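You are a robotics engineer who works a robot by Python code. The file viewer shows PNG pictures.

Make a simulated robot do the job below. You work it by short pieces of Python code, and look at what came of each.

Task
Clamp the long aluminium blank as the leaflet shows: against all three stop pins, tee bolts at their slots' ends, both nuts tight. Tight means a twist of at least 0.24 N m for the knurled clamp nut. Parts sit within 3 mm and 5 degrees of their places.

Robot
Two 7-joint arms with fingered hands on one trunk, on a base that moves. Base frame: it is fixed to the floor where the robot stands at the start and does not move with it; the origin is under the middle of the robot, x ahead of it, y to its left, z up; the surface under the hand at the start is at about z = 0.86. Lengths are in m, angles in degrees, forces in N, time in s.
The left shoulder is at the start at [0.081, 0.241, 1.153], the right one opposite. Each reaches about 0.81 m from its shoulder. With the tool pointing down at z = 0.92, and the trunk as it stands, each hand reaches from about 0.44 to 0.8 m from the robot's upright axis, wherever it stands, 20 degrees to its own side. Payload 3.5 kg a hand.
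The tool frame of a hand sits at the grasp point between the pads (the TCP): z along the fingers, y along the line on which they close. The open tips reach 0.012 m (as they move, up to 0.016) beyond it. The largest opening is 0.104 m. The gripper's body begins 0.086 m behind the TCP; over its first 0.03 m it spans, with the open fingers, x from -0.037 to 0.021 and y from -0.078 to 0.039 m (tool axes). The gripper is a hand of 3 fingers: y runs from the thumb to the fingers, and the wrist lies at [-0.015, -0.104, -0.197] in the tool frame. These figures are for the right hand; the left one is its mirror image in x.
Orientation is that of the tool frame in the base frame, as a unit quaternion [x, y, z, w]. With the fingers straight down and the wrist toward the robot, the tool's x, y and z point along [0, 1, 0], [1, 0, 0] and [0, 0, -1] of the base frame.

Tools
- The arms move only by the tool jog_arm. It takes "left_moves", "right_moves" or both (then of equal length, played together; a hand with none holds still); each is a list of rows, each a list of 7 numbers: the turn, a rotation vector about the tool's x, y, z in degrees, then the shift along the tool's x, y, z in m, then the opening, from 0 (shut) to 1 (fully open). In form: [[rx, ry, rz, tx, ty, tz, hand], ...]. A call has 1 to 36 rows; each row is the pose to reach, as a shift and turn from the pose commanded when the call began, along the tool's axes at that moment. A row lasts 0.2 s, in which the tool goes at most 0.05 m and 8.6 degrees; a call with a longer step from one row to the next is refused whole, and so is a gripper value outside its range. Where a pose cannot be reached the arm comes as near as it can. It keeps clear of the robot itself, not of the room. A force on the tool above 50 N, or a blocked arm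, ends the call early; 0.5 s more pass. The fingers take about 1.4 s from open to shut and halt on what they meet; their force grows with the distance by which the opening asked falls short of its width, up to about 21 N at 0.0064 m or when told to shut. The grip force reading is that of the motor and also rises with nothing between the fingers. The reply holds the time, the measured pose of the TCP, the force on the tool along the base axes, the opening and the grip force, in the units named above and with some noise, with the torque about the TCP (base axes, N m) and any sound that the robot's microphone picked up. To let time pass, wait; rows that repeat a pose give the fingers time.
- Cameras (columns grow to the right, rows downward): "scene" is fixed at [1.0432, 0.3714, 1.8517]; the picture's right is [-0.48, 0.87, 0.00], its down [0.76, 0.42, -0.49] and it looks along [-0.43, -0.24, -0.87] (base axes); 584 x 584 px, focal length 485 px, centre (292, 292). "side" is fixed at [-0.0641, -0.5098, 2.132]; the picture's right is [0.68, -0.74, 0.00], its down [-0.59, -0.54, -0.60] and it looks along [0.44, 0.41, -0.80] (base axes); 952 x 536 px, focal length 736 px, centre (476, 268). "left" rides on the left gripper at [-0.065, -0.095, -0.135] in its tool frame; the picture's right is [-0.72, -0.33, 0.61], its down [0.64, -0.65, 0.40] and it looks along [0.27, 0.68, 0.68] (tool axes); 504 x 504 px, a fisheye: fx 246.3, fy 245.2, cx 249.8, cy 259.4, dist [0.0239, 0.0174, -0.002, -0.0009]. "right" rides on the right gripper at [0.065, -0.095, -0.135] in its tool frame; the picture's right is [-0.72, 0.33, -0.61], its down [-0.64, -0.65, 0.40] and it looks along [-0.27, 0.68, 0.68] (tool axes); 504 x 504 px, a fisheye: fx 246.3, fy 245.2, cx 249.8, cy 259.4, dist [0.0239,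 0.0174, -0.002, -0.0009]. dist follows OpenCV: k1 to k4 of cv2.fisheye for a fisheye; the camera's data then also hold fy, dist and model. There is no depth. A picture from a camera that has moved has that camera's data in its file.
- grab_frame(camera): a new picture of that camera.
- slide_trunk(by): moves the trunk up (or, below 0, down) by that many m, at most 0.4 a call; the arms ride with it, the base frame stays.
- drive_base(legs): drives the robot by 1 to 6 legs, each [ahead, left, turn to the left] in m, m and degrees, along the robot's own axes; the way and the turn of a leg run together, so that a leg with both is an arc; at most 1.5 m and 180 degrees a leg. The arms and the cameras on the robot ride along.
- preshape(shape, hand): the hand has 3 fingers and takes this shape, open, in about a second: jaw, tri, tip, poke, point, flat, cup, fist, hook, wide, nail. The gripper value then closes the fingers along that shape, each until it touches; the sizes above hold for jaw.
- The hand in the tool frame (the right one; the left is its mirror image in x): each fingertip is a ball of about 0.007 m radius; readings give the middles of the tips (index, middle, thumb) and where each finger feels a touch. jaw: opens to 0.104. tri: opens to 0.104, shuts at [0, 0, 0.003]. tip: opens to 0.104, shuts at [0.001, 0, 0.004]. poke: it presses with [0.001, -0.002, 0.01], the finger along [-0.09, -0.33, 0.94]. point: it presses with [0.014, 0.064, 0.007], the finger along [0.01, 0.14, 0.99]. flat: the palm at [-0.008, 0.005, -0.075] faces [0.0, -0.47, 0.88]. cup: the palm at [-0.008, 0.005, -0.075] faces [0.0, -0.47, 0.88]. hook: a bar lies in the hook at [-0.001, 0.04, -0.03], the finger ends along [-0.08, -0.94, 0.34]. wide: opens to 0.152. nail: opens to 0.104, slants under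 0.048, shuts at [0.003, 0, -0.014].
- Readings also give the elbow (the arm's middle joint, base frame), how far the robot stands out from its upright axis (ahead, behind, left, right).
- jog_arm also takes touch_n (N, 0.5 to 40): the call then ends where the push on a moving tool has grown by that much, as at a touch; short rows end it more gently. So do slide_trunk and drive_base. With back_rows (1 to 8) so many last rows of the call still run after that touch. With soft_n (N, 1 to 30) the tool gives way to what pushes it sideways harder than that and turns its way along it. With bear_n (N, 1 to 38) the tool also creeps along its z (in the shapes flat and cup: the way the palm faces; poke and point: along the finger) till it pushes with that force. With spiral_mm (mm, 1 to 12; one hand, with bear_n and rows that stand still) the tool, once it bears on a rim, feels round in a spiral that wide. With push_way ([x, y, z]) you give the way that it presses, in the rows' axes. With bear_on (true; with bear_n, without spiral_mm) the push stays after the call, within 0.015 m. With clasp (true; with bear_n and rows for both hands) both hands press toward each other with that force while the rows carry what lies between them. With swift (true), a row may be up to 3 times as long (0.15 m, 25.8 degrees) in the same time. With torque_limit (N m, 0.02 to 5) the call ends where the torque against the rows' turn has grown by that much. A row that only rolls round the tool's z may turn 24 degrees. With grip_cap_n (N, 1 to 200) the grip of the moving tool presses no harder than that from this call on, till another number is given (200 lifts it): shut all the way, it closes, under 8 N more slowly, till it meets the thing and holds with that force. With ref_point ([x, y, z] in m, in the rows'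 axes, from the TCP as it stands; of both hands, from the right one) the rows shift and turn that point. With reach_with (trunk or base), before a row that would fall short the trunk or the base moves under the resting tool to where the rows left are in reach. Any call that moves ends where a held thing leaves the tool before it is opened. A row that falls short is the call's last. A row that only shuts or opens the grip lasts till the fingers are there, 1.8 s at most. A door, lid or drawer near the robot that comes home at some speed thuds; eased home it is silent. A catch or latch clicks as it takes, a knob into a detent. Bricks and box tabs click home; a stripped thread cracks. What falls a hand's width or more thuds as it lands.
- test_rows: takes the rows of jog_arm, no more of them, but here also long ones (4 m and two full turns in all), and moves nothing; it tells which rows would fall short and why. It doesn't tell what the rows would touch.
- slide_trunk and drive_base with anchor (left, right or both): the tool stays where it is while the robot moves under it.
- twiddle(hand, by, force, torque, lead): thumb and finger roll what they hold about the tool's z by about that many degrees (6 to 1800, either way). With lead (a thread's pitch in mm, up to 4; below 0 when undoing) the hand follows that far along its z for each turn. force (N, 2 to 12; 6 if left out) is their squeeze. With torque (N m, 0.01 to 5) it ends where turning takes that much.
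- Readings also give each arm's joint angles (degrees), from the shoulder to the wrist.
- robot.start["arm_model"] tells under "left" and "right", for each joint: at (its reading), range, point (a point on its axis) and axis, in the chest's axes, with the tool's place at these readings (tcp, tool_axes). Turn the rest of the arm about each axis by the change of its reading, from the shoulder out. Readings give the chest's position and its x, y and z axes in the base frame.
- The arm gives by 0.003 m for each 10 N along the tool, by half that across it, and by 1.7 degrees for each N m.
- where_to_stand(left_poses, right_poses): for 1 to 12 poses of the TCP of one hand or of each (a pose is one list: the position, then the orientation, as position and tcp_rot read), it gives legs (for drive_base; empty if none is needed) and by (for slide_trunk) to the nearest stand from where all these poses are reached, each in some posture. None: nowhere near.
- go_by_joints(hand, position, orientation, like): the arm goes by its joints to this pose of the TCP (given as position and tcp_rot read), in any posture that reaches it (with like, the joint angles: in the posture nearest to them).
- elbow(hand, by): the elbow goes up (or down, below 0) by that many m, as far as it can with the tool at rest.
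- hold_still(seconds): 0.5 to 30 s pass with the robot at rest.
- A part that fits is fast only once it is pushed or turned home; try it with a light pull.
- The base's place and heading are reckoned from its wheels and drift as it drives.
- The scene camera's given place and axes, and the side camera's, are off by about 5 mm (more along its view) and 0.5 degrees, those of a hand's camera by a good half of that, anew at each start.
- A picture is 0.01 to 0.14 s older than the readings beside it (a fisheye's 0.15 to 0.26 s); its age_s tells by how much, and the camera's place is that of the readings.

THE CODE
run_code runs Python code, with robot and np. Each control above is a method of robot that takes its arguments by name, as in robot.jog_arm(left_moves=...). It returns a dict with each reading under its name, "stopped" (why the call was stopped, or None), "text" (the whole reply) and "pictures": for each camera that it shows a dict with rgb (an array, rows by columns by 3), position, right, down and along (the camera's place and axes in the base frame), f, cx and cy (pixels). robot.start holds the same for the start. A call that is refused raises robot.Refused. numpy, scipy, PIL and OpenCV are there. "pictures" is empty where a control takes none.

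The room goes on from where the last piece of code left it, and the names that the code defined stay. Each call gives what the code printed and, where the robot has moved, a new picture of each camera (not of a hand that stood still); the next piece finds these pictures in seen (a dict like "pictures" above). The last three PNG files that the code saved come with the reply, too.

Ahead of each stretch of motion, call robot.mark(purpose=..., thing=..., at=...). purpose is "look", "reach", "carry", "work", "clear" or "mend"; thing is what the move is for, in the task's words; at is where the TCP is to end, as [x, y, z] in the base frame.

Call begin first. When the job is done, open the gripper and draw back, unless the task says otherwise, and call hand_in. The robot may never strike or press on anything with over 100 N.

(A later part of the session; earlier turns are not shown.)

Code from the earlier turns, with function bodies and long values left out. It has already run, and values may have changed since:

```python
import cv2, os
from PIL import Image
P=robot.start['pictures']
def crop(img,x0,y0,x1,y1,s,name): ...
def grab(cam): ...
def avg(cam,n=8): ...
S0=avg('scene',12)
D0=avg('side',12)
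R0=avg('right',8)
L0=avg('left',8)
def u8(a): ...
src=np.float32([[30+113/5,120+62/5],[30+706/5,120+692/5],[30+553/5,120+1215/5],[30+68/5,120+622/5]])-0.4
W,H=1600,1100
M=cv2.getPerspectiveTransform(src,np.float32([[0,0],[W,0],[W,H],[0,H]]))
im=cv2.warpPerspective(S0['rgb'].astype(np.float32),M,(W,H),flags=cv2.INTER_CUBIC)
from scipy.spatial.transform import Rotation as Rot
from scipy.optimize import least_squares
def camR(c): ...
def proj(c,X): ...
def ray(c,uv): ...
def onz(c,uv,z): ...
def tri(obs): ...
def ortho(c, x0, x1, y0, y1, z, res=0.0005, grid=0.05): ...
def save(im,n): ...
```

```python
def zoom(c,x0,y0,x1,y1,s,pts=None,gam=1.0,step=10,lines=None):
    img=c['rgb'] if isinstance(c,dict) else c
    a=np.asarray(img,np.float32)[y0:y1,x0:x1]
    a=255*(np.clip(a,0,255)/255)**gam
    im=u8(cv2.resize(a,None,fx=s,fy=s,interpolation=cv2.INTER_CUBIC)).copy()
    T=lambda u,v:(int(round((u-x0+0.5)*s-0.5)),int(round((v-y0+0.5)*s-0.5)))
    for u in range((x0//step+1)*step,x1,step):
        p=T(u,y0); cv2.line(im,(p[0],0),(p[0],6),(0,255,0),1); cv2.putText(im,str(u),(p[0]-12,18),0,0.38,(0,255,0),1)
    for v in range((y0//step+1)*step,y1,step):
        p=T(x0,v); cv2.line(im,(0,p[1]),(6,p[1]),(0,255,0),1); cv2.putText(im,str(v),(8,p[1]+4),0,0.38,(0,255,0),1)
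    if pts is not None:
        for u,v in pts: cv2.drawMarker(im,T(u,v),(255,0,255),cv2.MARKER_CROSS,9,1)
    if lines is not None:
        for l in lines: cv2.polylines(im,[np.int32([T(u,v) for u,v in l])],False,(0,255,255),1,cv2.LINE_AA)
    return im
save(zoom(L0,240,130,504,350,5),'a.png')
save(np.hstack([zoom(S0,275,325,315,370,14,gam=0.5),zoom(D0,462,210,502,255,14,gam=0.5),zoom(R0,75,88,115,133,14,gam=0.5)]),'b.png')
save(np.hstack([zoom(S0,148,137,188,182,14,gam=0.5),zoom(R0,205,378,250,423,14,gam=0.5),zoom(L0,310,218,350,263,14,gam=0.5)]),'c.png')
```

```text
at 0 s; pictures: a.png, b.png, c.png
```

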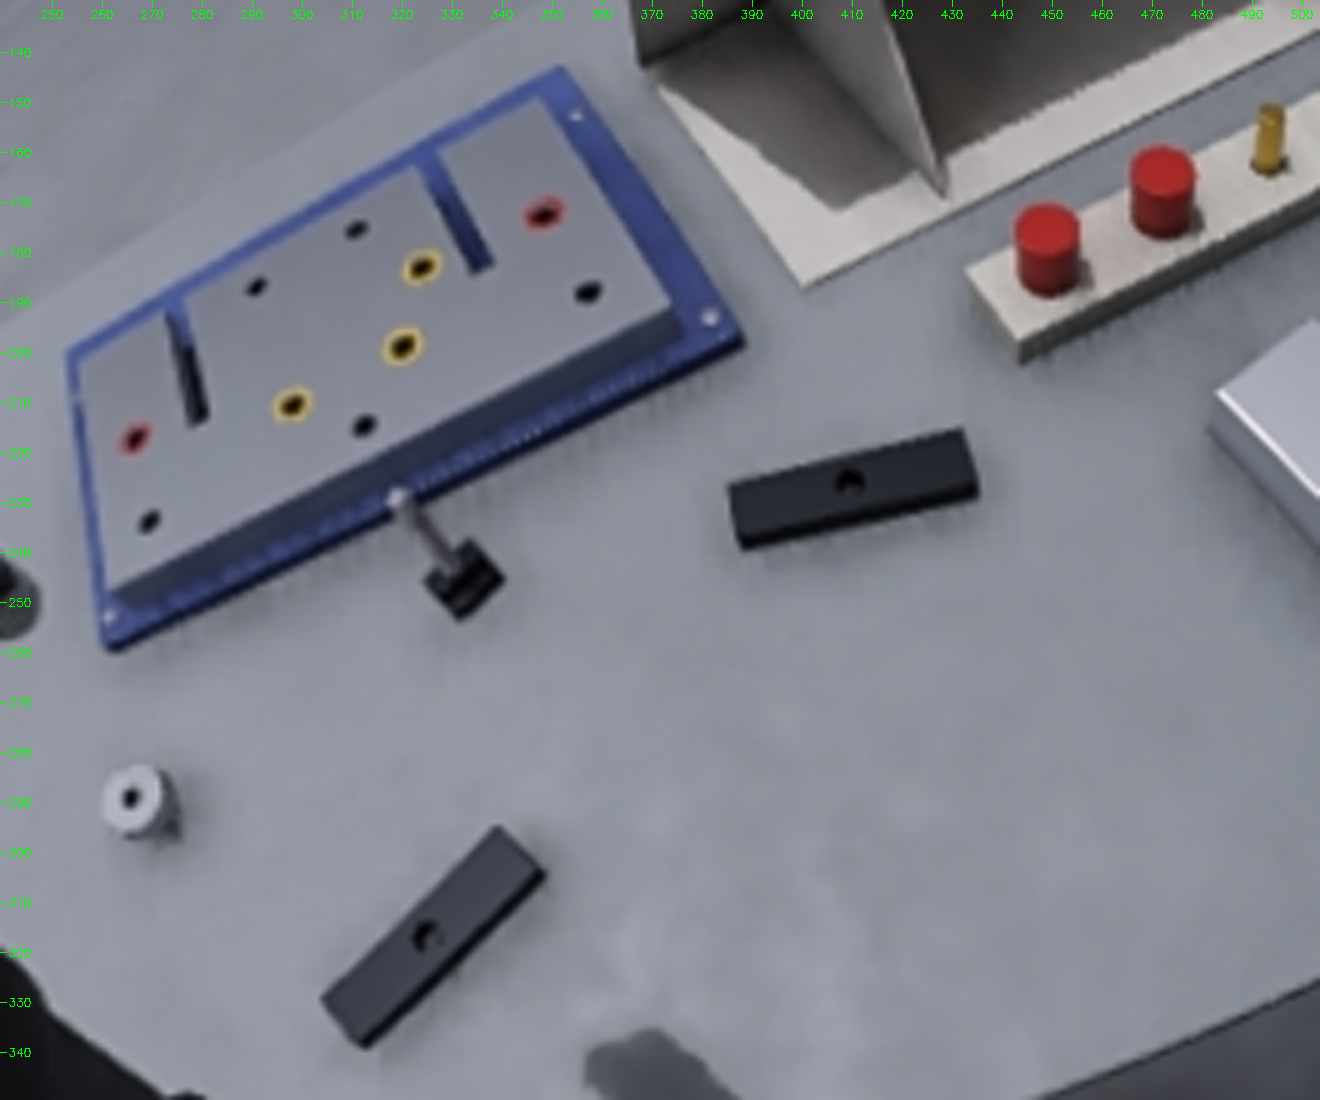

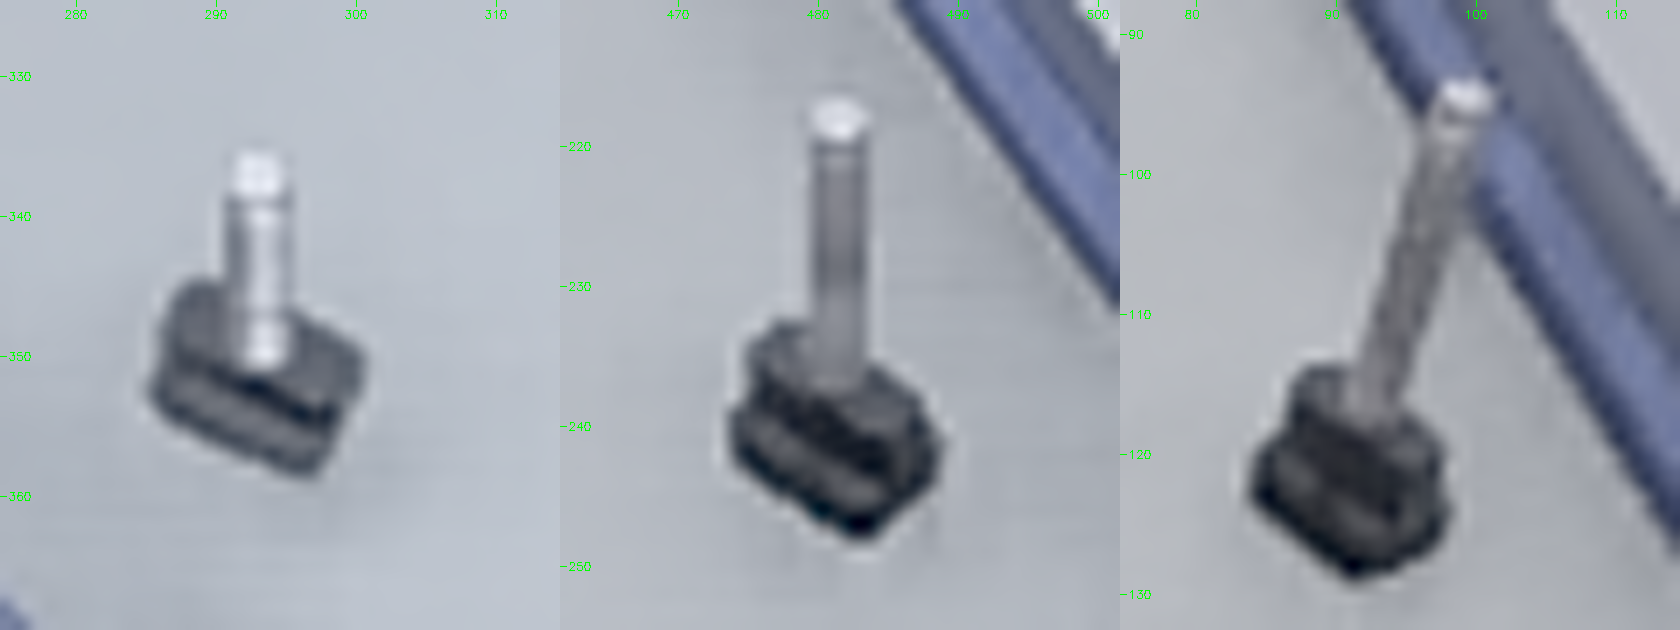

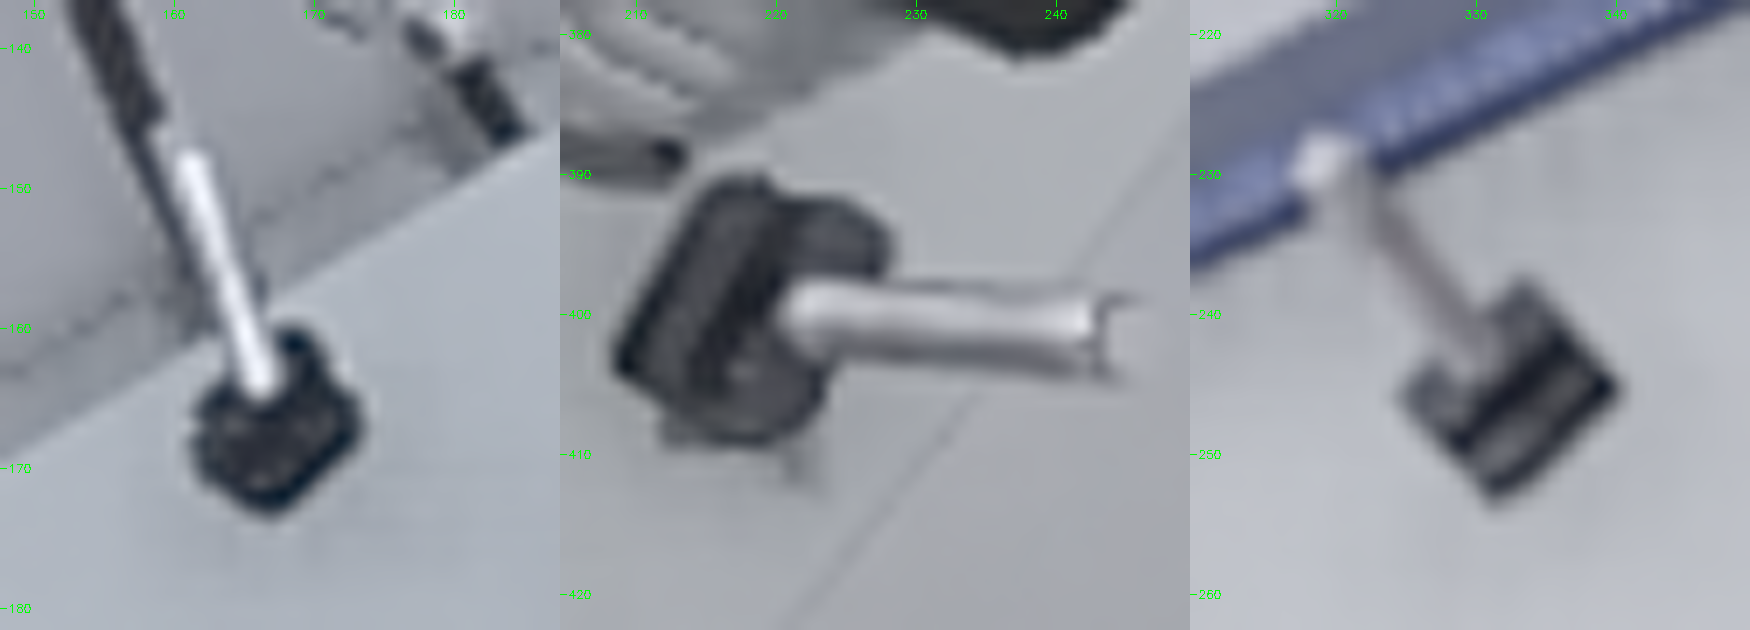

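```python
def fs(p,o,s): return (o[0]+(p[0]+0.5)/s-0.5,o[1]+(p[1]+0.5)/s-0.5)
S=lambda *p:fs(p,(130,280),4); D=lambda *p:fs(p,(370,120),3); R_=lambda *p:fs(p,(0,50),4); L_=lambda *p:fs(p,(240,130),5)
S5=lambda *p:fs(p,(30,120),5)
feat={
'redR':dict(S=S(295,304),D=D(594,360),R=R_(682,344),L=L_(544,215)),
'redL':dict(S=S(611,667),D=D(423,143),R=R_(515,117),L=L_(135,439)),
'yA':dict(S=S(363,408),D=D(554,293),R=R_(640,271),L=L_(422,267)),
'yB':dict(S=S(459,386),D=D(487,292),R=R_(567,250),L=L_(403,346)),
'yC':dict(S=S(541,478),D=D(443,236),R=R_(524,190),L=L_(292,405)),
'h1':dict(S=S(385,234),D=D(523,391),R=R_(601,352),L=L_(588,292)),
'h2':dict(S=S(552,388),D=D(425,280),R=R_(497,221),L=L_(364,426)),
'h3':dict(S=S(703,583),D=D(356,169),R=R_(439,115),L=L_(149,521)),
'h4':dict(S=S(311,512),D=D(596,247),R=R_(684,247),L=L_(356,230)),
'h5':dict(S=S(392,609),D=D(550,192),R=R_(641,192),L=L_(256,287)),
'nutL':dict(S=S(958,469),D=D(172,211),R=R_(217,111),L=L_(131,797)),
'nutR':dict(S=S5(914,337),D=D(492,974),R=R_(584,1195)),
'strapL':dict(S=S(927,178),D=D(113,382),R=R_(77,263),L=L_(427,936)),
'strapR':dict(S=S(505,32),D=D(402,548),R=R_(421,513),L=L_(850,482)),
'boltL':dict(S=(293.0,337.0),D=(481.5,218.0),R=(99.0,94.3),L=(319.0,228.8)),
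'boltR':dict(S=(160.6,146.5),R=(244.5,401.5)),
'post1':dict(S=S5(882,688),D=D(555,629),R=R_(645,645),L=L_(1047,229)),
'post2':dict(S=S5(804,609),R=R_(717,754),L=L_(1162,171)),
'pin1':dict(S=S5(728,529),D=D(657,773),R=R_(801,863),L=L_(1272,111)),
'pin2':dict(S=S5(655,455),D=D(711,849),R=R_(881,977)),
'pin3':dict(S=S5(584,383),D=D(769,930),R=R_(961,1084)),
'scr1':dict(S=S(374,166),D=D(525,470),R=R_(587,446),L=L_(710,317)),
'scr2':dict(S=S(803,630),D=D(299,164),L=L_(110,615)),
'scr3':dict(S=S(120,364),D=D(723,382),R=R_(797,408),L=L_(576,116)),
}
cams0=dict(S=S0,D=D0,R=R0,L=L0)
for k,f in feat.items():
    X,e=tri([(cams0[c],uv) for c,uv in f.items()]); print(k,X,[list(a) for a in e])
```

```text
redR [0.803  0.0258 0.8994] [[np.float64(-0.13), np.float64(1.28)], [np.float64(-2.2), np.float64(-0.78)], [np.float64(1.06), np.float64(0.18)], [np.float64(1.46), np.float64(-0.52)]]
redL [0.8833 0.2602 0.8983] [[np.float64(-0.69), np.float64(1.03)], [np.float64(-2.7), np.float64(-0.68)], [np.float64(1.07), np.float64(-0.16)], [np.float64(1.48), np.float64(-0.33)]]
yA [0.8328 0.0873 0.8993] [[np.float64(-0.29), np.float64(1.03)], [np.float64(-2.33), np.float64(-0.83)], [np.float64(1.14), np.float64(0.24)], [np.float64(1.28), np.float64(-0.33)]]
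yB [0.7996 0.1238 0.8995] [[np.float64(-0.44), np.float64(1.17)], [np.float64(-2.37), np.float64(-0.65)], [np.float64(0.9), np.float64(-0.05)], [np.float64(1.49), np.float64(-0.55)]]
yC [0.8203 0.1845 0.899 ] [[np.float64(-0.55), np.float64(0.99)], [np.float64(-2.43), np.float64(-0.79)], [np.float64(1.0), np.float64(-0.05)], [np.float64(1.49), np.float64(-0.34)]]
h1 [0.7466 0.045  0.8996] [[np.float64(-0.27), np.float64(1.15)], [np.float64(-2.11), np.float64(-0.8)], [np.float64(0.92), np.float64(0.14)], [np.float64(1.47), np.float64(-0.53)]]
h2 [0.7774 0.1654 0.899 ] [[np.float64(-0.69), np.float64(1.09)], [np.float64(-2.53), np.float64(-0.54)], [np.float64(0.84), np.float64(-0.13)], [np.float64(1.42), np.float64(-0.57)]]
h3 [0.8271 0.2794 0.8984] [[np.float64(-0.91), np.float64(0.97)], [np.float64(-2.64), np.float64(-0.56)], [np.float64(0.97), np.float64(-0.33)], [np.float64(1.45), np.float64(-0.31)]]
h4 [0.8901 0.0938 0.8983] [[np.float64(-0.3), np.float64(1.05)], [np.float64(-2.5), np.float64(-0.94)], [np.float64(1.24), np.float64(0.35)], [np.float64(1.26), np.float64(-0.27)]]
h5 [0.9108 0.1545 0.898 ] [[np.float64(-0.39), np.float64(1.08)], [np.float64(-2.38), np.float64(-0.84)], [np.float64(1.06), np.float64(0.04)], [np.float64(1.43), np.float64(-0.25)]]
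nutL [0.7099 0.3636 0.8816] [[np.float64(-1.34), np.float64(1.09)], [np.float64(-2.61), np.float64(-0.28)], [np.float64(0.54), np.float64(-0.93)], [np.float64(1.6), np.float64(-0.47)]]
nutR [ 0.4017 -0.2197  0.8901] [[np.float64(-0.1), np.float64(0.67)], [np.float64(-0.8), np.float64(-1.76)], [np.float64(0.99), np.float64(2.71)]]
strapL [0.5658 0.2796 0.8745] [[np.float64(-1.37), np.float64(1.33)], [np.float64(-2.3), np.float64(0.06)], [np.float64(-0.31), np.float64(-1.32)], [np.float64(1.66), np.float64(-0.95)]]
strapR [0.5991 0.0285 0.876 ] [[np.float64(-0.43), np.float64(1.32)], [np.float64(-2.06), np.float64(-0.4)], [np.float64(0.23), np.float64(-0.14)], [np.float64(1.6), np.float64(-1.18)]]
boltL [0.6928 0.1775 0.9442] [[np.float64(-0.88), np.float64(1.2)], [np.float64(-2.42), np.float64(-0.35)], [np.float64(0.84), np.float64(-0.68)], [np.float64(1.78), np.float64(-0.48)]]
boltR [ 0.3974 -0.3634  0.9569] [[np.float64(1.51), np.float64(1.16)], [np.float64(3.17), np.float64(0.75)]]
post1 [ 0.6013 -0.1015  0.9104] [[np.float64(-0.16), np.float64(1.4)], [np.float64(-1.87), np.float64(-0.62)], [np.float64(0.73), np.float64(0.36)], [np.float64(1.44), np.float64(-0.98)]]
post2 [ 0.5813 -0.1558  0.9123] [[np.float64(0.86), np.float64(1.15)], [np.float64(0.34), np.float64(-0.38)], [np.float64(1.3), np.float64(-0.84)]]
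pin1 [ 0.5628 -0.2148  0.9132] [[np.float64(0.11), np.float64(1.61)], [np.float64(-1.43), np.float64(-1.51)], [np.float64(0.71), np.float64(1.56)], [np.float64(1.33), np.float64(-0.98)]]
pin2 [ 0.5425 -0.2715  0.9156] [[np.float64(0.37), np.float64(0.84)], [np.float64(-1.19), np.float64(-1.4)], [np.float64(1.9), np.float64(2.06)]]
pin3 [ 0.524  -0.3277  0.9156] [[np.float64(0.69), np.float64(1.39)], [np.float64(-1.22), np.float64(-1.96)], [np.float64(2.58), np.float64(2.89)]]
scr1 [0.7078 0.0095 0.8758] [[np.float64(-0.24), np.float64(1.34)], [np.float64(-2.28), np.float64(-0.62)], [np.float64(0.85), np.float64(0.13)], [np.float64(1.5), np.float64(-0.85)]]
scr2 [0.8184 0.3303 0.876 ] [[np.float64(-1.34), np.float64(0.75)], [np.float64(-2.24), np.float64(-0.87)], [np.float64(1.07), np.float64(-0.63)]]
scr3 [ 0.8692 -0.044   0.874 ] [[np.float64(0.49), np.float64(1.42)], [np.float64(-2.35), np.float64(-1.32)], [np.float64(1.54), np.float64(0.82)], [np.float64(1.29), np.float64(-0.46)]]
at 0 s; pictures: none, as the robot has not moved
```

```python
def adj(c,p):
    # p: 3 shift (camera axes), 3 rotvec (camera axes)
    R=camR(c); d=dict(c); R2=Rot.from_rotvec(p[3:]).as_matrix()@R
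    d['position']=np.array(c['position'])+R.T@p[:3]; d['right'],d['down'],d['along']=R2; return d
names=list(feat); cn=list(cams0)
X0=np.array([tri([(cams0[c],uv) for c,uv in feat[k].items()])[0] for k in names])
sig={'S':[.004,.004,.007]+[.007]*3,'D':[.004,.004,.007]+[.007]*3,'R':[.002]*3+[.004]*3,'L':[.002]*3+[.004]*3}
def res(x):
    cs={c:adj(cams0[c],x[6*i:6*i+6]) for i,c in enumerate(cn)}; X=x[24:].reshape(-1,3); r=[]
    for j,k in enumerate(names):
        for c,uv in feat[k].items(): r+=list((proj(cs[c],X[j])-uv)/0.25)
    for i,c in enumerate(cn): r+=list(x[6*i:6*i+6]/sig[c])
    return np.array(r)
sol=least_squares(res,np.r_[np.zeros(24),X0.ravel()],loss='soft_l1',x_scale=0.001)
cadj={c:sol.x[6*i:6*i+6] for i,c in enumerate(cn)}; C0={c:adj(cams0[c],cadj[c]) for c in cn}
W0=dict(zip(names,sol.x[24:].reshape(-1,3)))
print(cadj, np.sqrt(np.mean(res(sol.x)[:-24]**2))*0.25)
dv=W0['redL']-W0['redR']; ang0=np.degrees(np.arctan2(dv[1],dv[0]))-90; cen0=(W0['redL']+W0['redR'])/2
print(ang0,cen0)
Rz=lambda a:Rot.from_euler('z',a,degrees=True).as_matrix()
for k in names: print(k,W0[k],Rz(ang0).T@W0[k],(Rz(ang0).T@(W0[k]-cen0))*1000)
save(zoom(D0,0,0,520,536,2,step=50,gam=0.7),'a.png')
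save(zoom(S0,180,0,584,584,2,step=50,gam=0.7),'b.png')
save(np.hstack([zoom(R0,0,200,300,504,3,step=50,gam=0.6),zoom(L0,204,200,504,504,3,step=50,gam=0.6)]),'c.png')
```

```text
{'S': array([-0.0004,  0.0011,  0.0048,  0.0071, -0.0003,  0.0029]), 'D': array([ 0.0004,  0.0015, -0.0032, -0.0027,  0.0035,  0.0089]), 'R': array([ 0.0011, -0.0006, -0.0036,  0.0031,  0.0001, -0.0038]), 'L': array([0.0006, 0.0004, 0.0025, 0.0004, 0.0001, 0.002 ])} 0.11180474821936078
-18.654606458836554 [0.8465 0.147  0.8972]
redR [0.8069 0.0295 0.8972] [0.755  0.2861 0.8972] [   0.     -123.9466   -0.0097]
redL [0.8862 0.2644 0.8973] [0.755  0.534  0.8973] [  0.     123.9466   0.0097]
yA [0.8365 0.0913 0.8975] [0.7634 0.354  0.8975] [  8.3659 -55.9896   0.2526]
yB [0.8031 0.1278 0.8976] [0.72   0.378  0.8976] [-34.9883 -32.0296   0.4043]
yC [0.8236 0.1886 0.8974] [0.72   0.4422 0.8974] [-35.0675  32.1312   0.1142]
h1 [0.7504 0.0488 0.8971] [0.6954 0.2863 0.8971] [ -59.6324 -123.7599   -0.179 ]
h2 [0.7808 0.1695 0.8971] [0.6855 0.4103 0.8971] [-69.4802   0.2773  -0.1412]
h3 [0.8299 0.2837 0.8971] [0.6956 0.5342 0.8971] [-59.4406 124.1926  -0.1808]
h4 [0.8937 0.0978 0.8969] [0.8155 0.3785 0.8969] [ 60.4568 -31.4901  -0.34  ]
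h5 [0.914  0.1586 0.897 ] [0.8152 0.4426 0.897 ] [60.2048 32.5953 -0.2472]
nutL [0.7123 0.368  0.8797] [0.5572 0.5765 0.8797] [-197.8472  166.5099  -17.544 ]
nutR [ 0.4052 -0.2178  0.8795] [ 0.4536 -0.0768  0.8795] [-301.4402 -486.8237  -17.7255]
strapL [0.5681 0.2839 0.8713] [0.4475 0.4507 0.8713] [-307.5422   40.7009  -25.9017]
strapR [0.6028 0.0321 0.872 ] [0.5609 0.2233 0.872 ] [-194.1416 -186.7682  -25.2883]
boltL [0.6959 0.1815 0.9422] [0.6013 0.3946 0.9422] [-153.7056  -15.4371   44.9316]
boltR [ 0.3984 -0.3707  0.9406] [ 0.496  -0.2238  0.9406] [-258.9838 -633.8296   43.3197]
post1 [ 0.6054 -0.0987  0.906 ] [0.6052 0.1001 0.906 ] [-149.8171 -309.9293    8.7708]
post2 [ 0.5862 -0.1558  0.9052] [0.6052 0.0399 0.9052] [-149.7825 -370.092     7.9762]
pin1 [ 0.5671 -0.213   0.9082] [ 0.6054 -0.0204  0.9082] [-149.6138 -430.4552   10.9658]
pin2 [ 0.5477 -0.2697  0.9082] [ 0.6052 -0.0803  0.9082] [-149.7957 -490.3296   10.9656]
pin3 [ 0.5291 -0.3265  0.9079] [ 0.6057 -0.1402  0.9079] [-149.2906 -550.1801   10.6808]
scr1 [0.7118 0.0131 0.8726] [0.6702 0.2401 0.8726] [ -84.8043 -169.9525  -24.5963]
scr2 [0.8207 0.3353 0.873 ] [0.6703 0.5802 0.873 ] [-84.6835 170.1497 -24.2745]
scr3 [ 0.8734 -0.0406  0.872 ] [0.8405 0.2409 0.872 ] [  85.4299 -169.1232  -25.287 ]
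at 0 s; pictures: a.png, b.png, c.png
```

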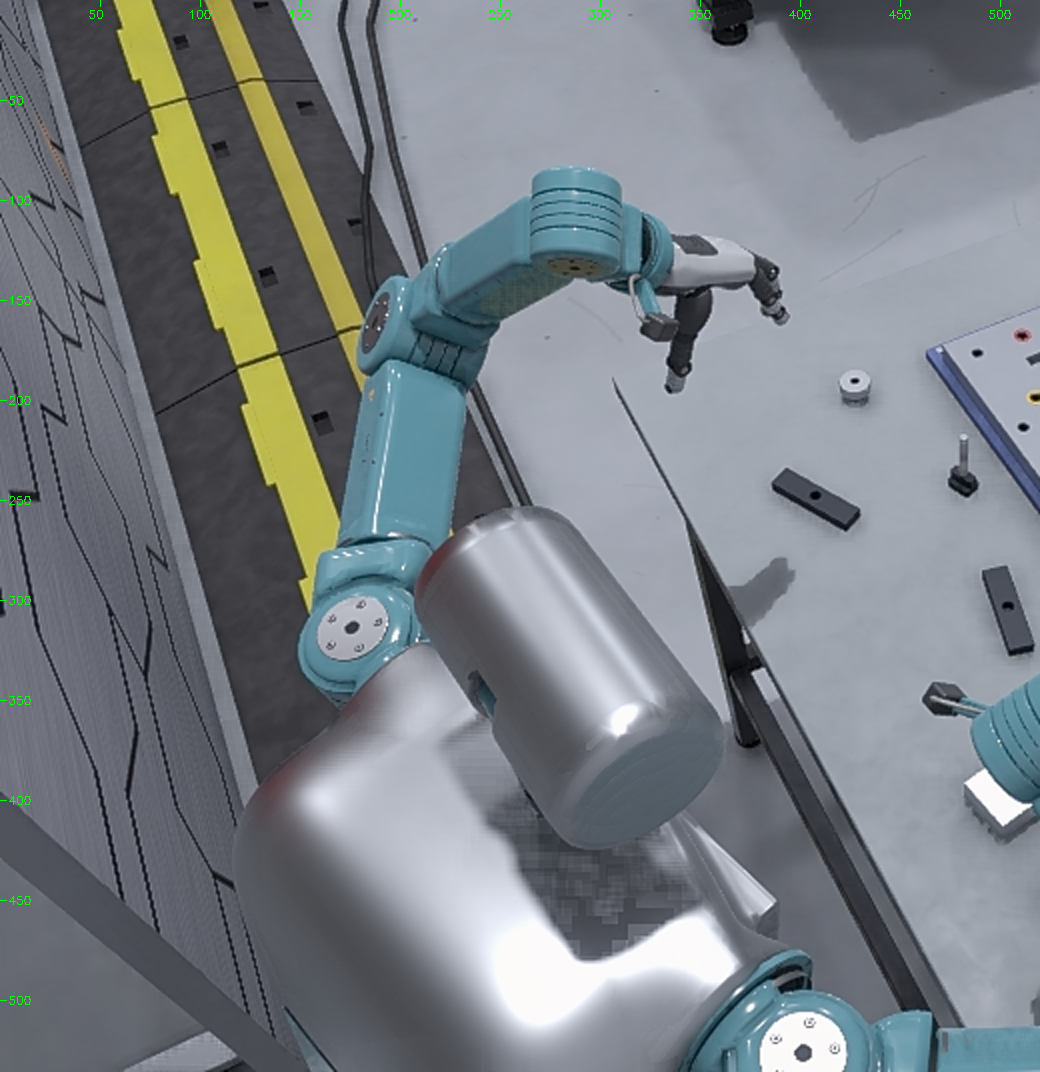

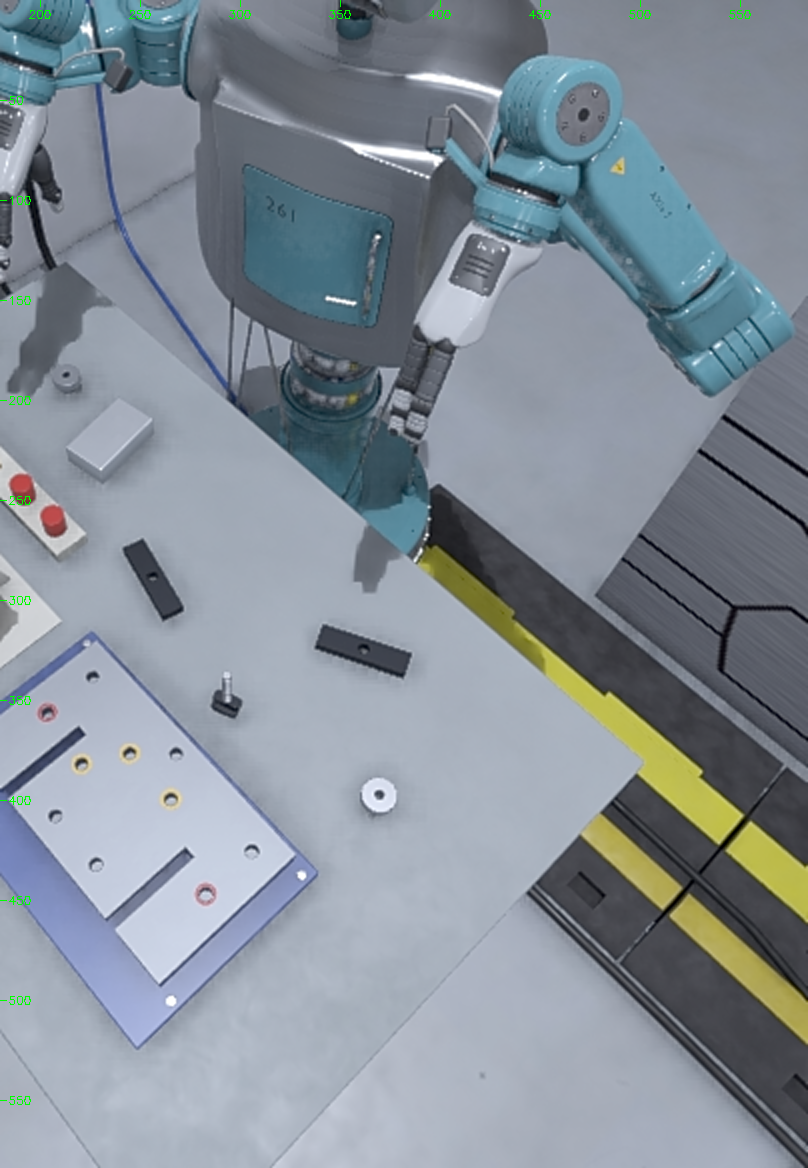

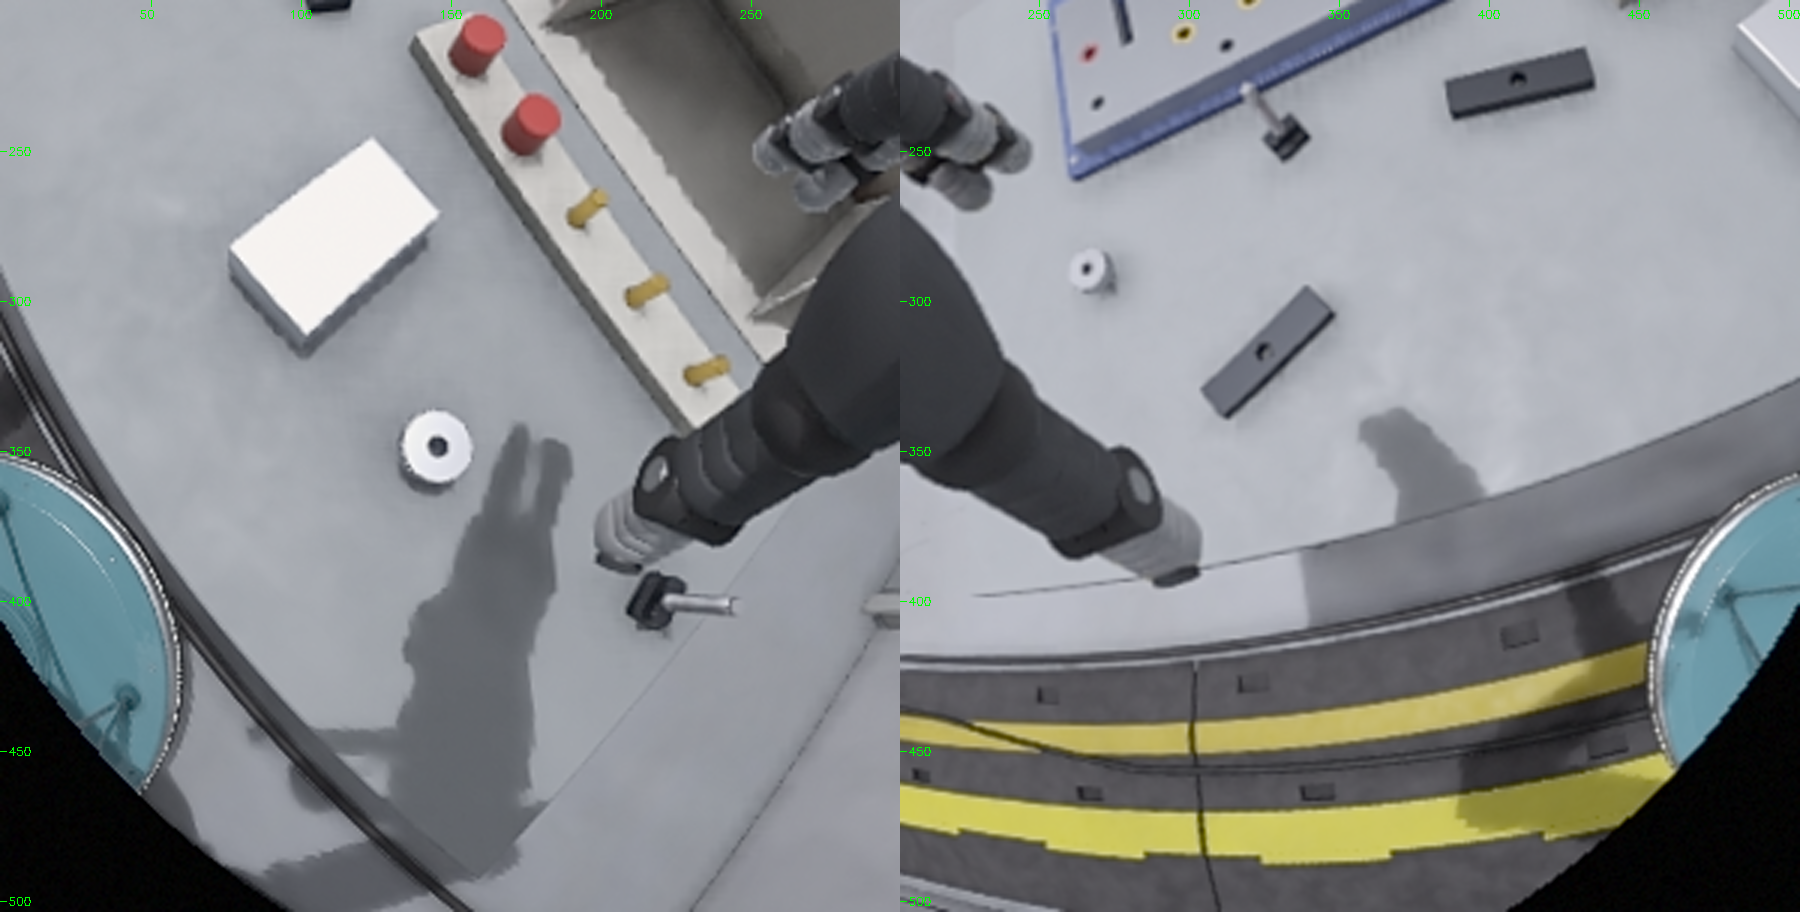

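```python
RT=Rz(ang0)
def orthoT(c,u0,u1,v0,v1,z,res=0.002,grid=0.1,gam=1.0,R=None,org=np.zeros(3)):
    R=RT if R is None else R
    xs=np.arange(u1,u0,-res); ys=np.arange(v1,v0,-res)
    X=np.stack(np.broadcast_arrays(xs[:,None],ys[None,:],z),-1)@R.T+org
    uv=proj(c,X).astype(np.float32)
    a=cv2.remap(np.asarray(c['rgb'],np.float32),uv[...,0],uv[...,1],cv2.INTER_CUBIC)
    im=u8(255*(np.clip(a,0,255)/255)**gam).copy()
    if grid:
        for gx in np.arange(np.ceil(u0/grid),np.floor(u1/grid)+1)*grid:
            r=int(round((u1-gx)/res)); cv2.putText(im,'%.3f'%gx,(2,r+4),0,0.4,(0,255,0),1)
            for gy in np.arange(np.ceil(v0/grid),np.floor(v1/grid)+1)*grid:
                cc=int(round((v1-gy)/res)); cv2.drawMarker(im,(cc,r),(0,255,0),cv2.MARKER_CROSS,5,1)
        for gy in np.arange(np.ceil(v0/grid),np.floor(v1/grid)+1)*grid:
            cc=int(round((v1-gy)/res)); cv2.putText(im,'%.3f'%gy,(cc-18,12),0,0.4,(0,255,0),1)
    return im
a=[orthoT(C0[c],-0.7,0.7,-0.8,1.6,0.0,0.003,0.2,0.7) for c in 'SDRL']
save(np.vstack([np.hstack(a[:2]),np.hstack(a[2:])]),'a.png')
print([round(x,3) for x in RT.T@onz(C0['S'],(501,381),0.86)],RT.T@onz(C0['S'],(214,131),0.86))
save(zoom(S0,340,220,500,340,7,step=20,gam=0.6),'b.png')
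```

```text
[np.float64(0.319), np.float64(0.738), np.float64(0.86)] [ 0.3158 -0.2531  0.86  ]
at 0 s; pictures: a.png, b.png
```

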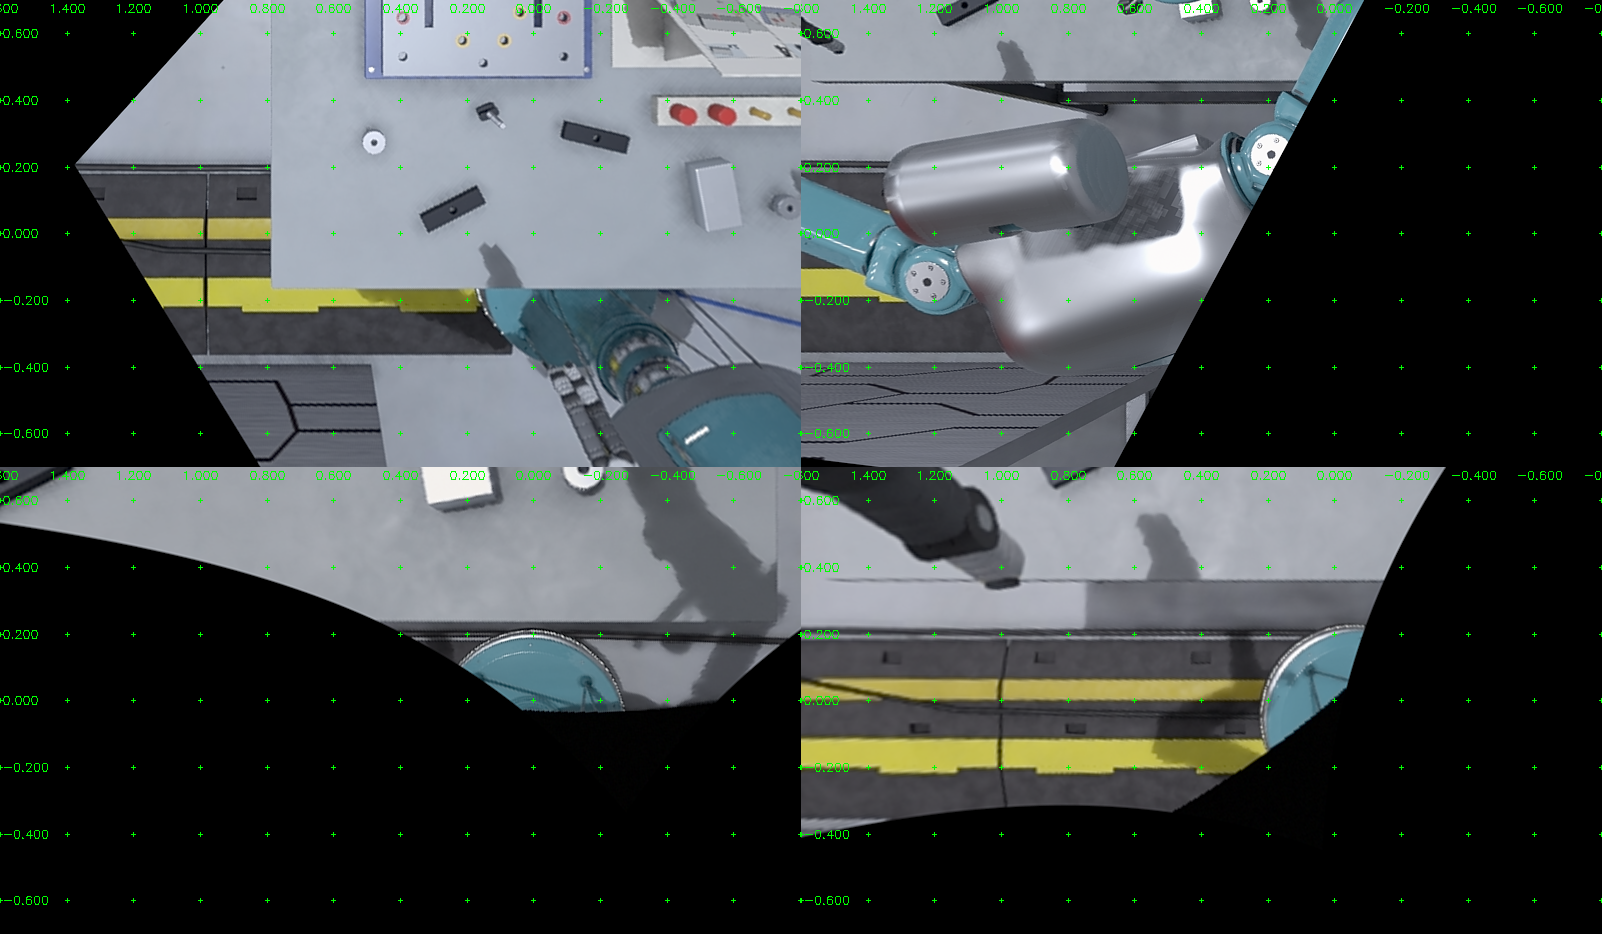

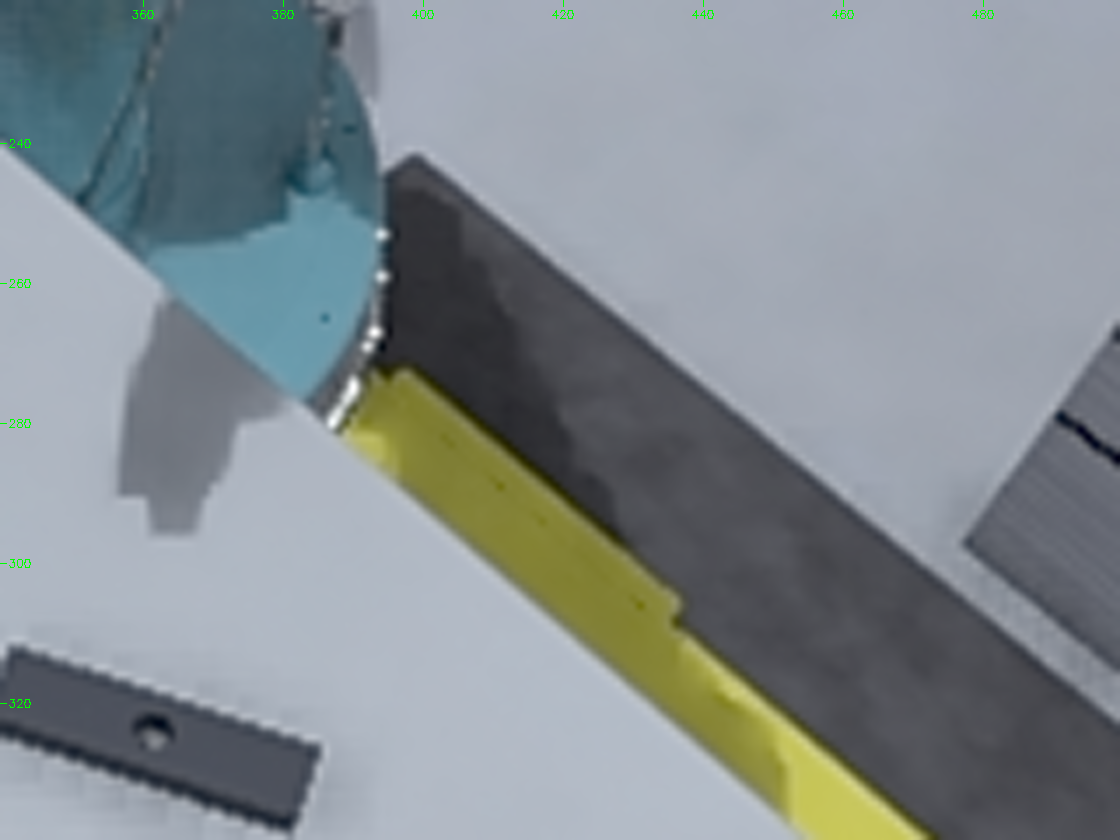

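```python
def ony(c,uv,y):
    d=ray(c,uv); return c['position']+d*(y-c['position'][1])/d[1]
for n,uv in dict(top=(338,68),paneltop=(338,97),panelbot=(335,157),bottom=(338,177),col=(343,212)).items(): print(n,ony(C0['S'],uv,0))
def Rtool(yaw,pitch=0):
    R0=np.array([[0,1,0],[1,0,0],[0,0,-1.]]).T
    return Rz(yaw)@Rot.from_euler('y',-pitch,degrees=True).as_matrix()@R0
def quat(R): return list(map(float,Rot.from_matrix(R).as_quat()))
def T2B(u,v,z): return RT@np.array([u,v,z])
def pose(u,v,z,yaw=0): return list(map(float,T2B(u,v,z)))+quat(Rtool(ang0+yaw))
RP=[pose(.605,.1,.9),pose(.605,-.14,.9),pose(.755,.286,.91),pose(.755,.534,.91),pose(.87,.327,.92),pose(.87,.493,.92,15),pose(.496,-.224,.92),pose(.47,.04,.875,90),pose(.4536,-.077,.875)]
r=robot.where_to_stand(right_poses=RP); print(r if r is None else r.get('text'))
LP=[pose(.87,.493,.92),pose(.601,.395,.92,-73),pose(.755,.493,.94),pose(.4475,.45,.87),pose(.557,.5765,.875)]
r=robot.where_to_stand(right_poses=RP[:5]+RP[6:],left_poses=LP); print(r if r is None else r.get('text'))
for p in RP:
    r=robot.where_to_stand(right_poses=[p]); print(np.round(p[:3],3),r if r is None else r.get('text'))
```

```text
top [0.168  0.     1.1522]
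paneltop [0.1513 0.     1.0641]
panelbot [0.1291 0.     0.8487]
bottom [0.0876 0.     0.7283]
col [-0.004   0.      0.4577]
legs: [[0.15, 0.15, 0.0], [0.0, 0.0, 60.0]]
by: 0.1
legs: None
by: None
[ 0.605 -0.099  0.9  ] legs: []
by: 0.0
[ 0.528 -0.326  0.9  ] legs: []
by: 0.0
[0.807 0.029 0.91 ] legs: [[0.075, 0.075, 0.0], [0.0, 0.0, 30.0]]
by: 0.0
[0.886 0.264 0.91 ] legs: [[0.15, 0.225, 0.0], [0.0, 0.0, 30.0]]
by: -0.1
[0.929 0.032 0.92 ] legs: [[0.15, 0.225, 0.0], [0.0, 0.0, 30.0]]
by: -0.1
[0.982 0.189 0.92 ] legs: [[0.225, 0.375, 0.0], [0.0, 0.0, 30.0]]
by: 0.0
[ 0.398 -0.371  0.92 ] legs: []
by: 0.0
[ 0.458 -0.112  0.875] legs: []
by: 0.0
[ 0.405 -0.218  0.875] legs: []
by: 0.0
at 0 s; pictures: scene, side
```

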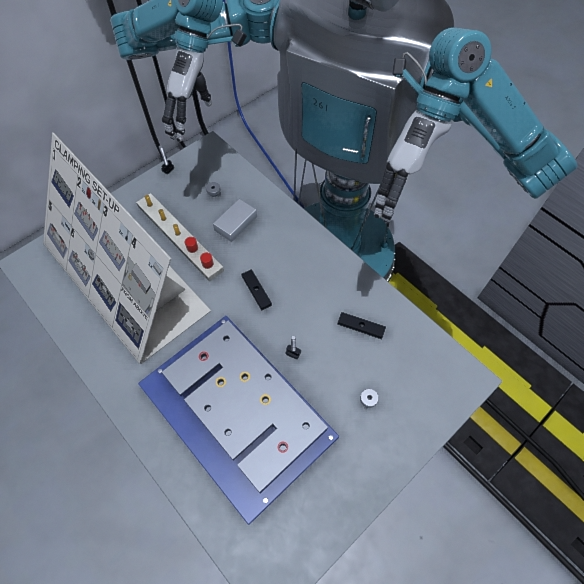

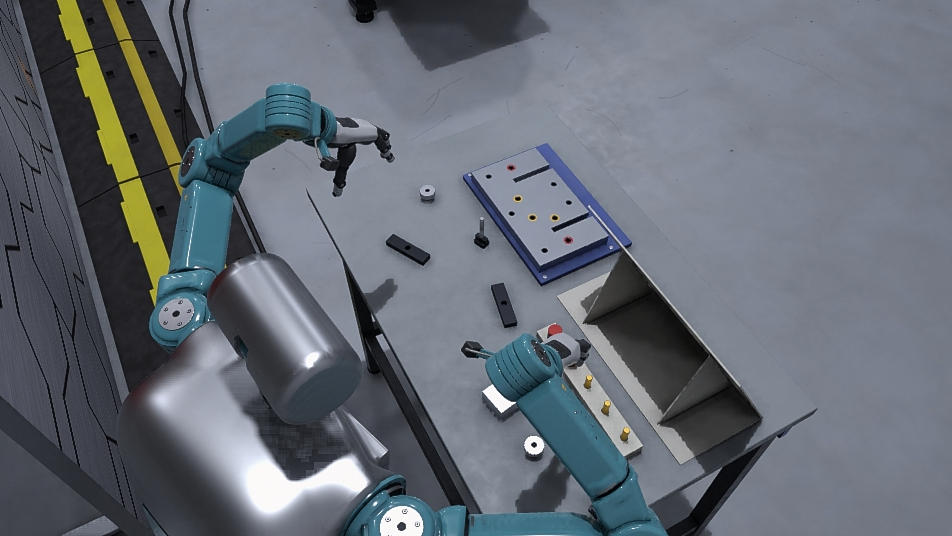

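```python
AM=robot.start['arm_model']
def fk(hand,q,full=False):
    m=AM[hand]; R=np.eye(3); t=np.zeros(3); pts=[]; axs=[]
    for i in range(7):
        a=np.array(m['axis'][i]); a=a/np.linalg.norm(a); p=np.array(m['point'][i])
        pts.append(R@p+t); axs.append(R@a)
        Ri=Rot.from_rotvec(a*np.radians(q[i]-m['at'][i])).as_matrix()
        t=R@(p-Ri@p)+t; R=R@Ri
    P=R@np.array(m['tcp'])+t; RR=R@np.array(m['tool_axes']).T
    return (P,RR,np.array(pts),np.array(axs)) if full else (P,RR)
def ik(hand,P,R,q0,iters=60,w=0.3):
    rng=np.array(AM[hand]['range']); q=np.array(q0,float); mid=rng.mean(1); half=(rng[:,1]-rng[:,0])/2
    for it in range(iters):
        p,r,pts,axs=fk(hand,q,True)
        e=np.r_[P-p,0.3*Rot.from_matrix(R@r.T).as_rotvec()]
        J=np.vstack([np.cross(axs,p-pts).T,0.3*axs.T])
        Ji=J.T@np.linalg.inv(J@J.T+1e-4*np.eye(6))
        g=-((q-mid)/half)**5*(w if it<iters-12 else 0)
        dq=Ji@e+(np.eye(7)-Ji@J)@g
        dq*=min(1,0.35/(np.abs(dq).max()+1e-9))
        q=np.clip(q+np.degrees(dq),rng[:,0],rng[:,1])
    p,r,pts,axs=fk(hand,q,True)
    err=np.linalg.norm(np.r_[P-p,0.3*Rot.from_matrix(R@r.T).as_rotvec()])
    return q,err,np.minimum(q-rng[:,0],rng[:,1]-q),pts
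st=robot.start
def cur(st,h): return np.array(st[h+'_position']),Rot.from_quat(st[h+'_tcp_rot']).as_matrix()
def row(P0,R0,P,R,g): return list(map(float,np.r_[np.degrees(Rot.from_matrix(R0.T@R).as_rotvec()),R0.T@(P-P0),g]))
P0,Rr0=cur(st,'right')
for x in [0.74,0.76,0.78,0.8,0.83,0.86,0.9]:
    r=robot.test_rows(right_moves=[row(P0,Rr0,np.array([x,-0.23,0.92]),Rtool(0),1)]); print(x,r['text'])
for p,y in [((0.33,-0.2,0.87),0),((0.36,-0.24,0.87),0),((0.40,-0.24,0.87),0),((0.35,0.0,0.87),0),((0.40,0.0,0.87),0),((0.45,0.0,0.87),0),((0.35,0.0,0.87),45),((0.35,0.0,0.87),90)]:
    r=robot.test_rows(right_moves=[row(P0,Rr0,np.array(p),Rtool(y),1)]); print(p,y,r['text'])
```

```text
0.74 every row is in reach
right fingertips at the last pose, as now bent (base frame): [[0.798, -0.224, 0.916], [0.799, -0.241, 0.915], [0.681, -0.23, 0.917]]
0.76 every row is in reach
right fingertips at the last pose, as now bent (base frame): [[0.818, -0.224, 0.916], [0.819, -0.241, 0.915], [0.701, -0.23, 0.917]]
0.78 right hand would fall short: row 1 (row 1: the arm is stretched; short by 0.015 m and 0.0 degrees; the last pose is in reach with the trunk moved by -0.05 m; with reach_with the robot looks for a place from which the rows are in reach)
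right fingertips at the last pose, as now bent (base frame): [[0.838, -0.224, 0.916], [0.839, -0.241, 0.915], [0.721, -0.23, 0.917]]
0.8 right hand would fall short: row 1 (row 1: the arm is stretched; short by 0.036 m and 0.0 degrees; the last pose is in reach with the trunk moved by -0.1 m; with reach_with the robot looks for a place from which the rows are in reach)
right fingertips at the last pose, as now bent (base frame): [[0.858, -0.224, 0.916], [0.859, -0.241, 0.915], [0.741, -0.23, 0.917]]
0.83 right hand would fall short: row 1 (row 1: the arm is stretched; short by 0.068 m and 0.0 degrees; the last pose is in reach with the trunk moved by -0.25 m; with reach_with the robot looks for a place from which the rows are in reach)
right fingertips at the last pose, as now bent (base frame): [[0.888, -0.224, 0.916], [0.889, -0.241, 0.915], [0.771, -0.23, 0.917]]
0.86 right hand would fall short: row 1 (row 1: the arm is stretched; short by 0.1 m and 0.0 degrees; no clear posture reaches the last pose from here; it does with the base 0.1 m ahead and 0.0 to the left and the trunk moved by -0.15; with reach_with the robot looks for a place from which the rows are in reach)
right fingertips at the last pose, as now bent (base frame): [[0.918, -0.224, 0.916], [0.919, -0.241, 0.915], [0.801, -0.23, 0.917]]
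0.9 right hand would fall short: row 1 (row 1: the arm is stretched; short by 0.142 m and 0.0 degrees; no clear posture reaches the last pose from here; it does with the base 0.2 m ahead and 0.0 to the left; with reach_with the robot looks for a place from which the rows are in reach)
right fingertips at the last pose, as now bent (base frame): [[0.958, -0.224, 0.916], [0.959, -0.241, 0.915], [0.841, -0.23, 0.917]]
(0.33, -0.2, 0.87) 0 right hand would fall short: row 1 (row 1: joint 4 at its end (1 is at the shoulder); short by 0.201 m and 0.0 degrees; the last pose is in reach with the trunk moved by 0.1 m; with reach_with the robot looks for a place from which the rows are in reach)
right fingertips at the last pose, as now bent (base frame): [[0.388, -0.194, 0.866], [0.389, -0.211, 0.865], [0.271, -0.2, 0.867]]
(0.36, -0.24, 0.87) 0 right hand would fall short: row 1 (row 1: joint 4 at its end (1 is at the shoulder); short by 0.183 m and 0.0 degrees; the last pose is in reach with the trunk moved by 0.05 m; with reach_with the robot looks for a place from which the rows are in reach)
right fingertips at the last pose, as now bent (base frame): [[0.418, -0.234, 0.866], [0.419, -0.251, 0.865], [0.301, -0.24, 0.867]]
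(0.4, -0.24, 0.87) 0 right hand would fall short: row 1 (row 1: joint 4 at its end (1 is at the shoulder); short by 0.154 m and 0.0 degrees; the last pose is in reach with the trunk moved by 0.05 m; with reach_with the robot looks for a place from which the rows are in reach)
right fingertips at the last pose, as now bent (base frame): [[0.458, -0.234, 0.866], [0.459, -0.251, 0.865], [0.341, -0.24, 0.867]]
(0.35, 0.0, 0.87) 0 right hand would fall short: row 1 (row 1: joint 4 at its end (1 is at the shoulder); short by 0.203 m and 0.0 degrees; another posture of the arm reaches the last pose; with reach_with the robot looks for a place from which the rows are in reach)
right fingertips at the last pose, as now bent (base frame): [[0.408, 0.006, 0.866], [0.409, -0.011, 0.865], [0.291, 0.0, 0.867]]
(0.4, 0.0, 0.87) 0 every row is in reach
right fingertips at the last pose, as now bent (base frame): [[0.458, 0.006, 0.866], [0.459, -0.011, 0.865], [0.341, 0.0, 0.867]]
(0.45, 0.0, 0.87) 0 every row is in reach
right fingertips at the last pose, as now bent (base frame): [[0.508, 0.006, 0.866], [0.509, -0.011, 0.865], [0.391, 0.0, 0.867]]
(0.35, 0.0, 0.87) 45 right hand would fall short: row 1 (row 1: joint 4 at its end (1 is at the shoulder); short by 0.215 m and 29.0 degrees; another posture of the arm reaches the last pose; with reach_with the robot looks for a place from which the rows are in reach)
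right fingertips at the last pose, as now bent (base frame): [[0.386, 0.045, 0.866], [0.399, 0.034, 0.865], [0.308, -0.042, 0.867]]
(0.35, 0.0, 0.87) 90 every row is in reach
right fingertips at the last pose, as now bent (base frame): [[0.344, 0.058, 0.866], [0.361, 0.059, 0.865], [0.35, -0.059, 0.867]]
at 0 s; pictures: scene, side
```

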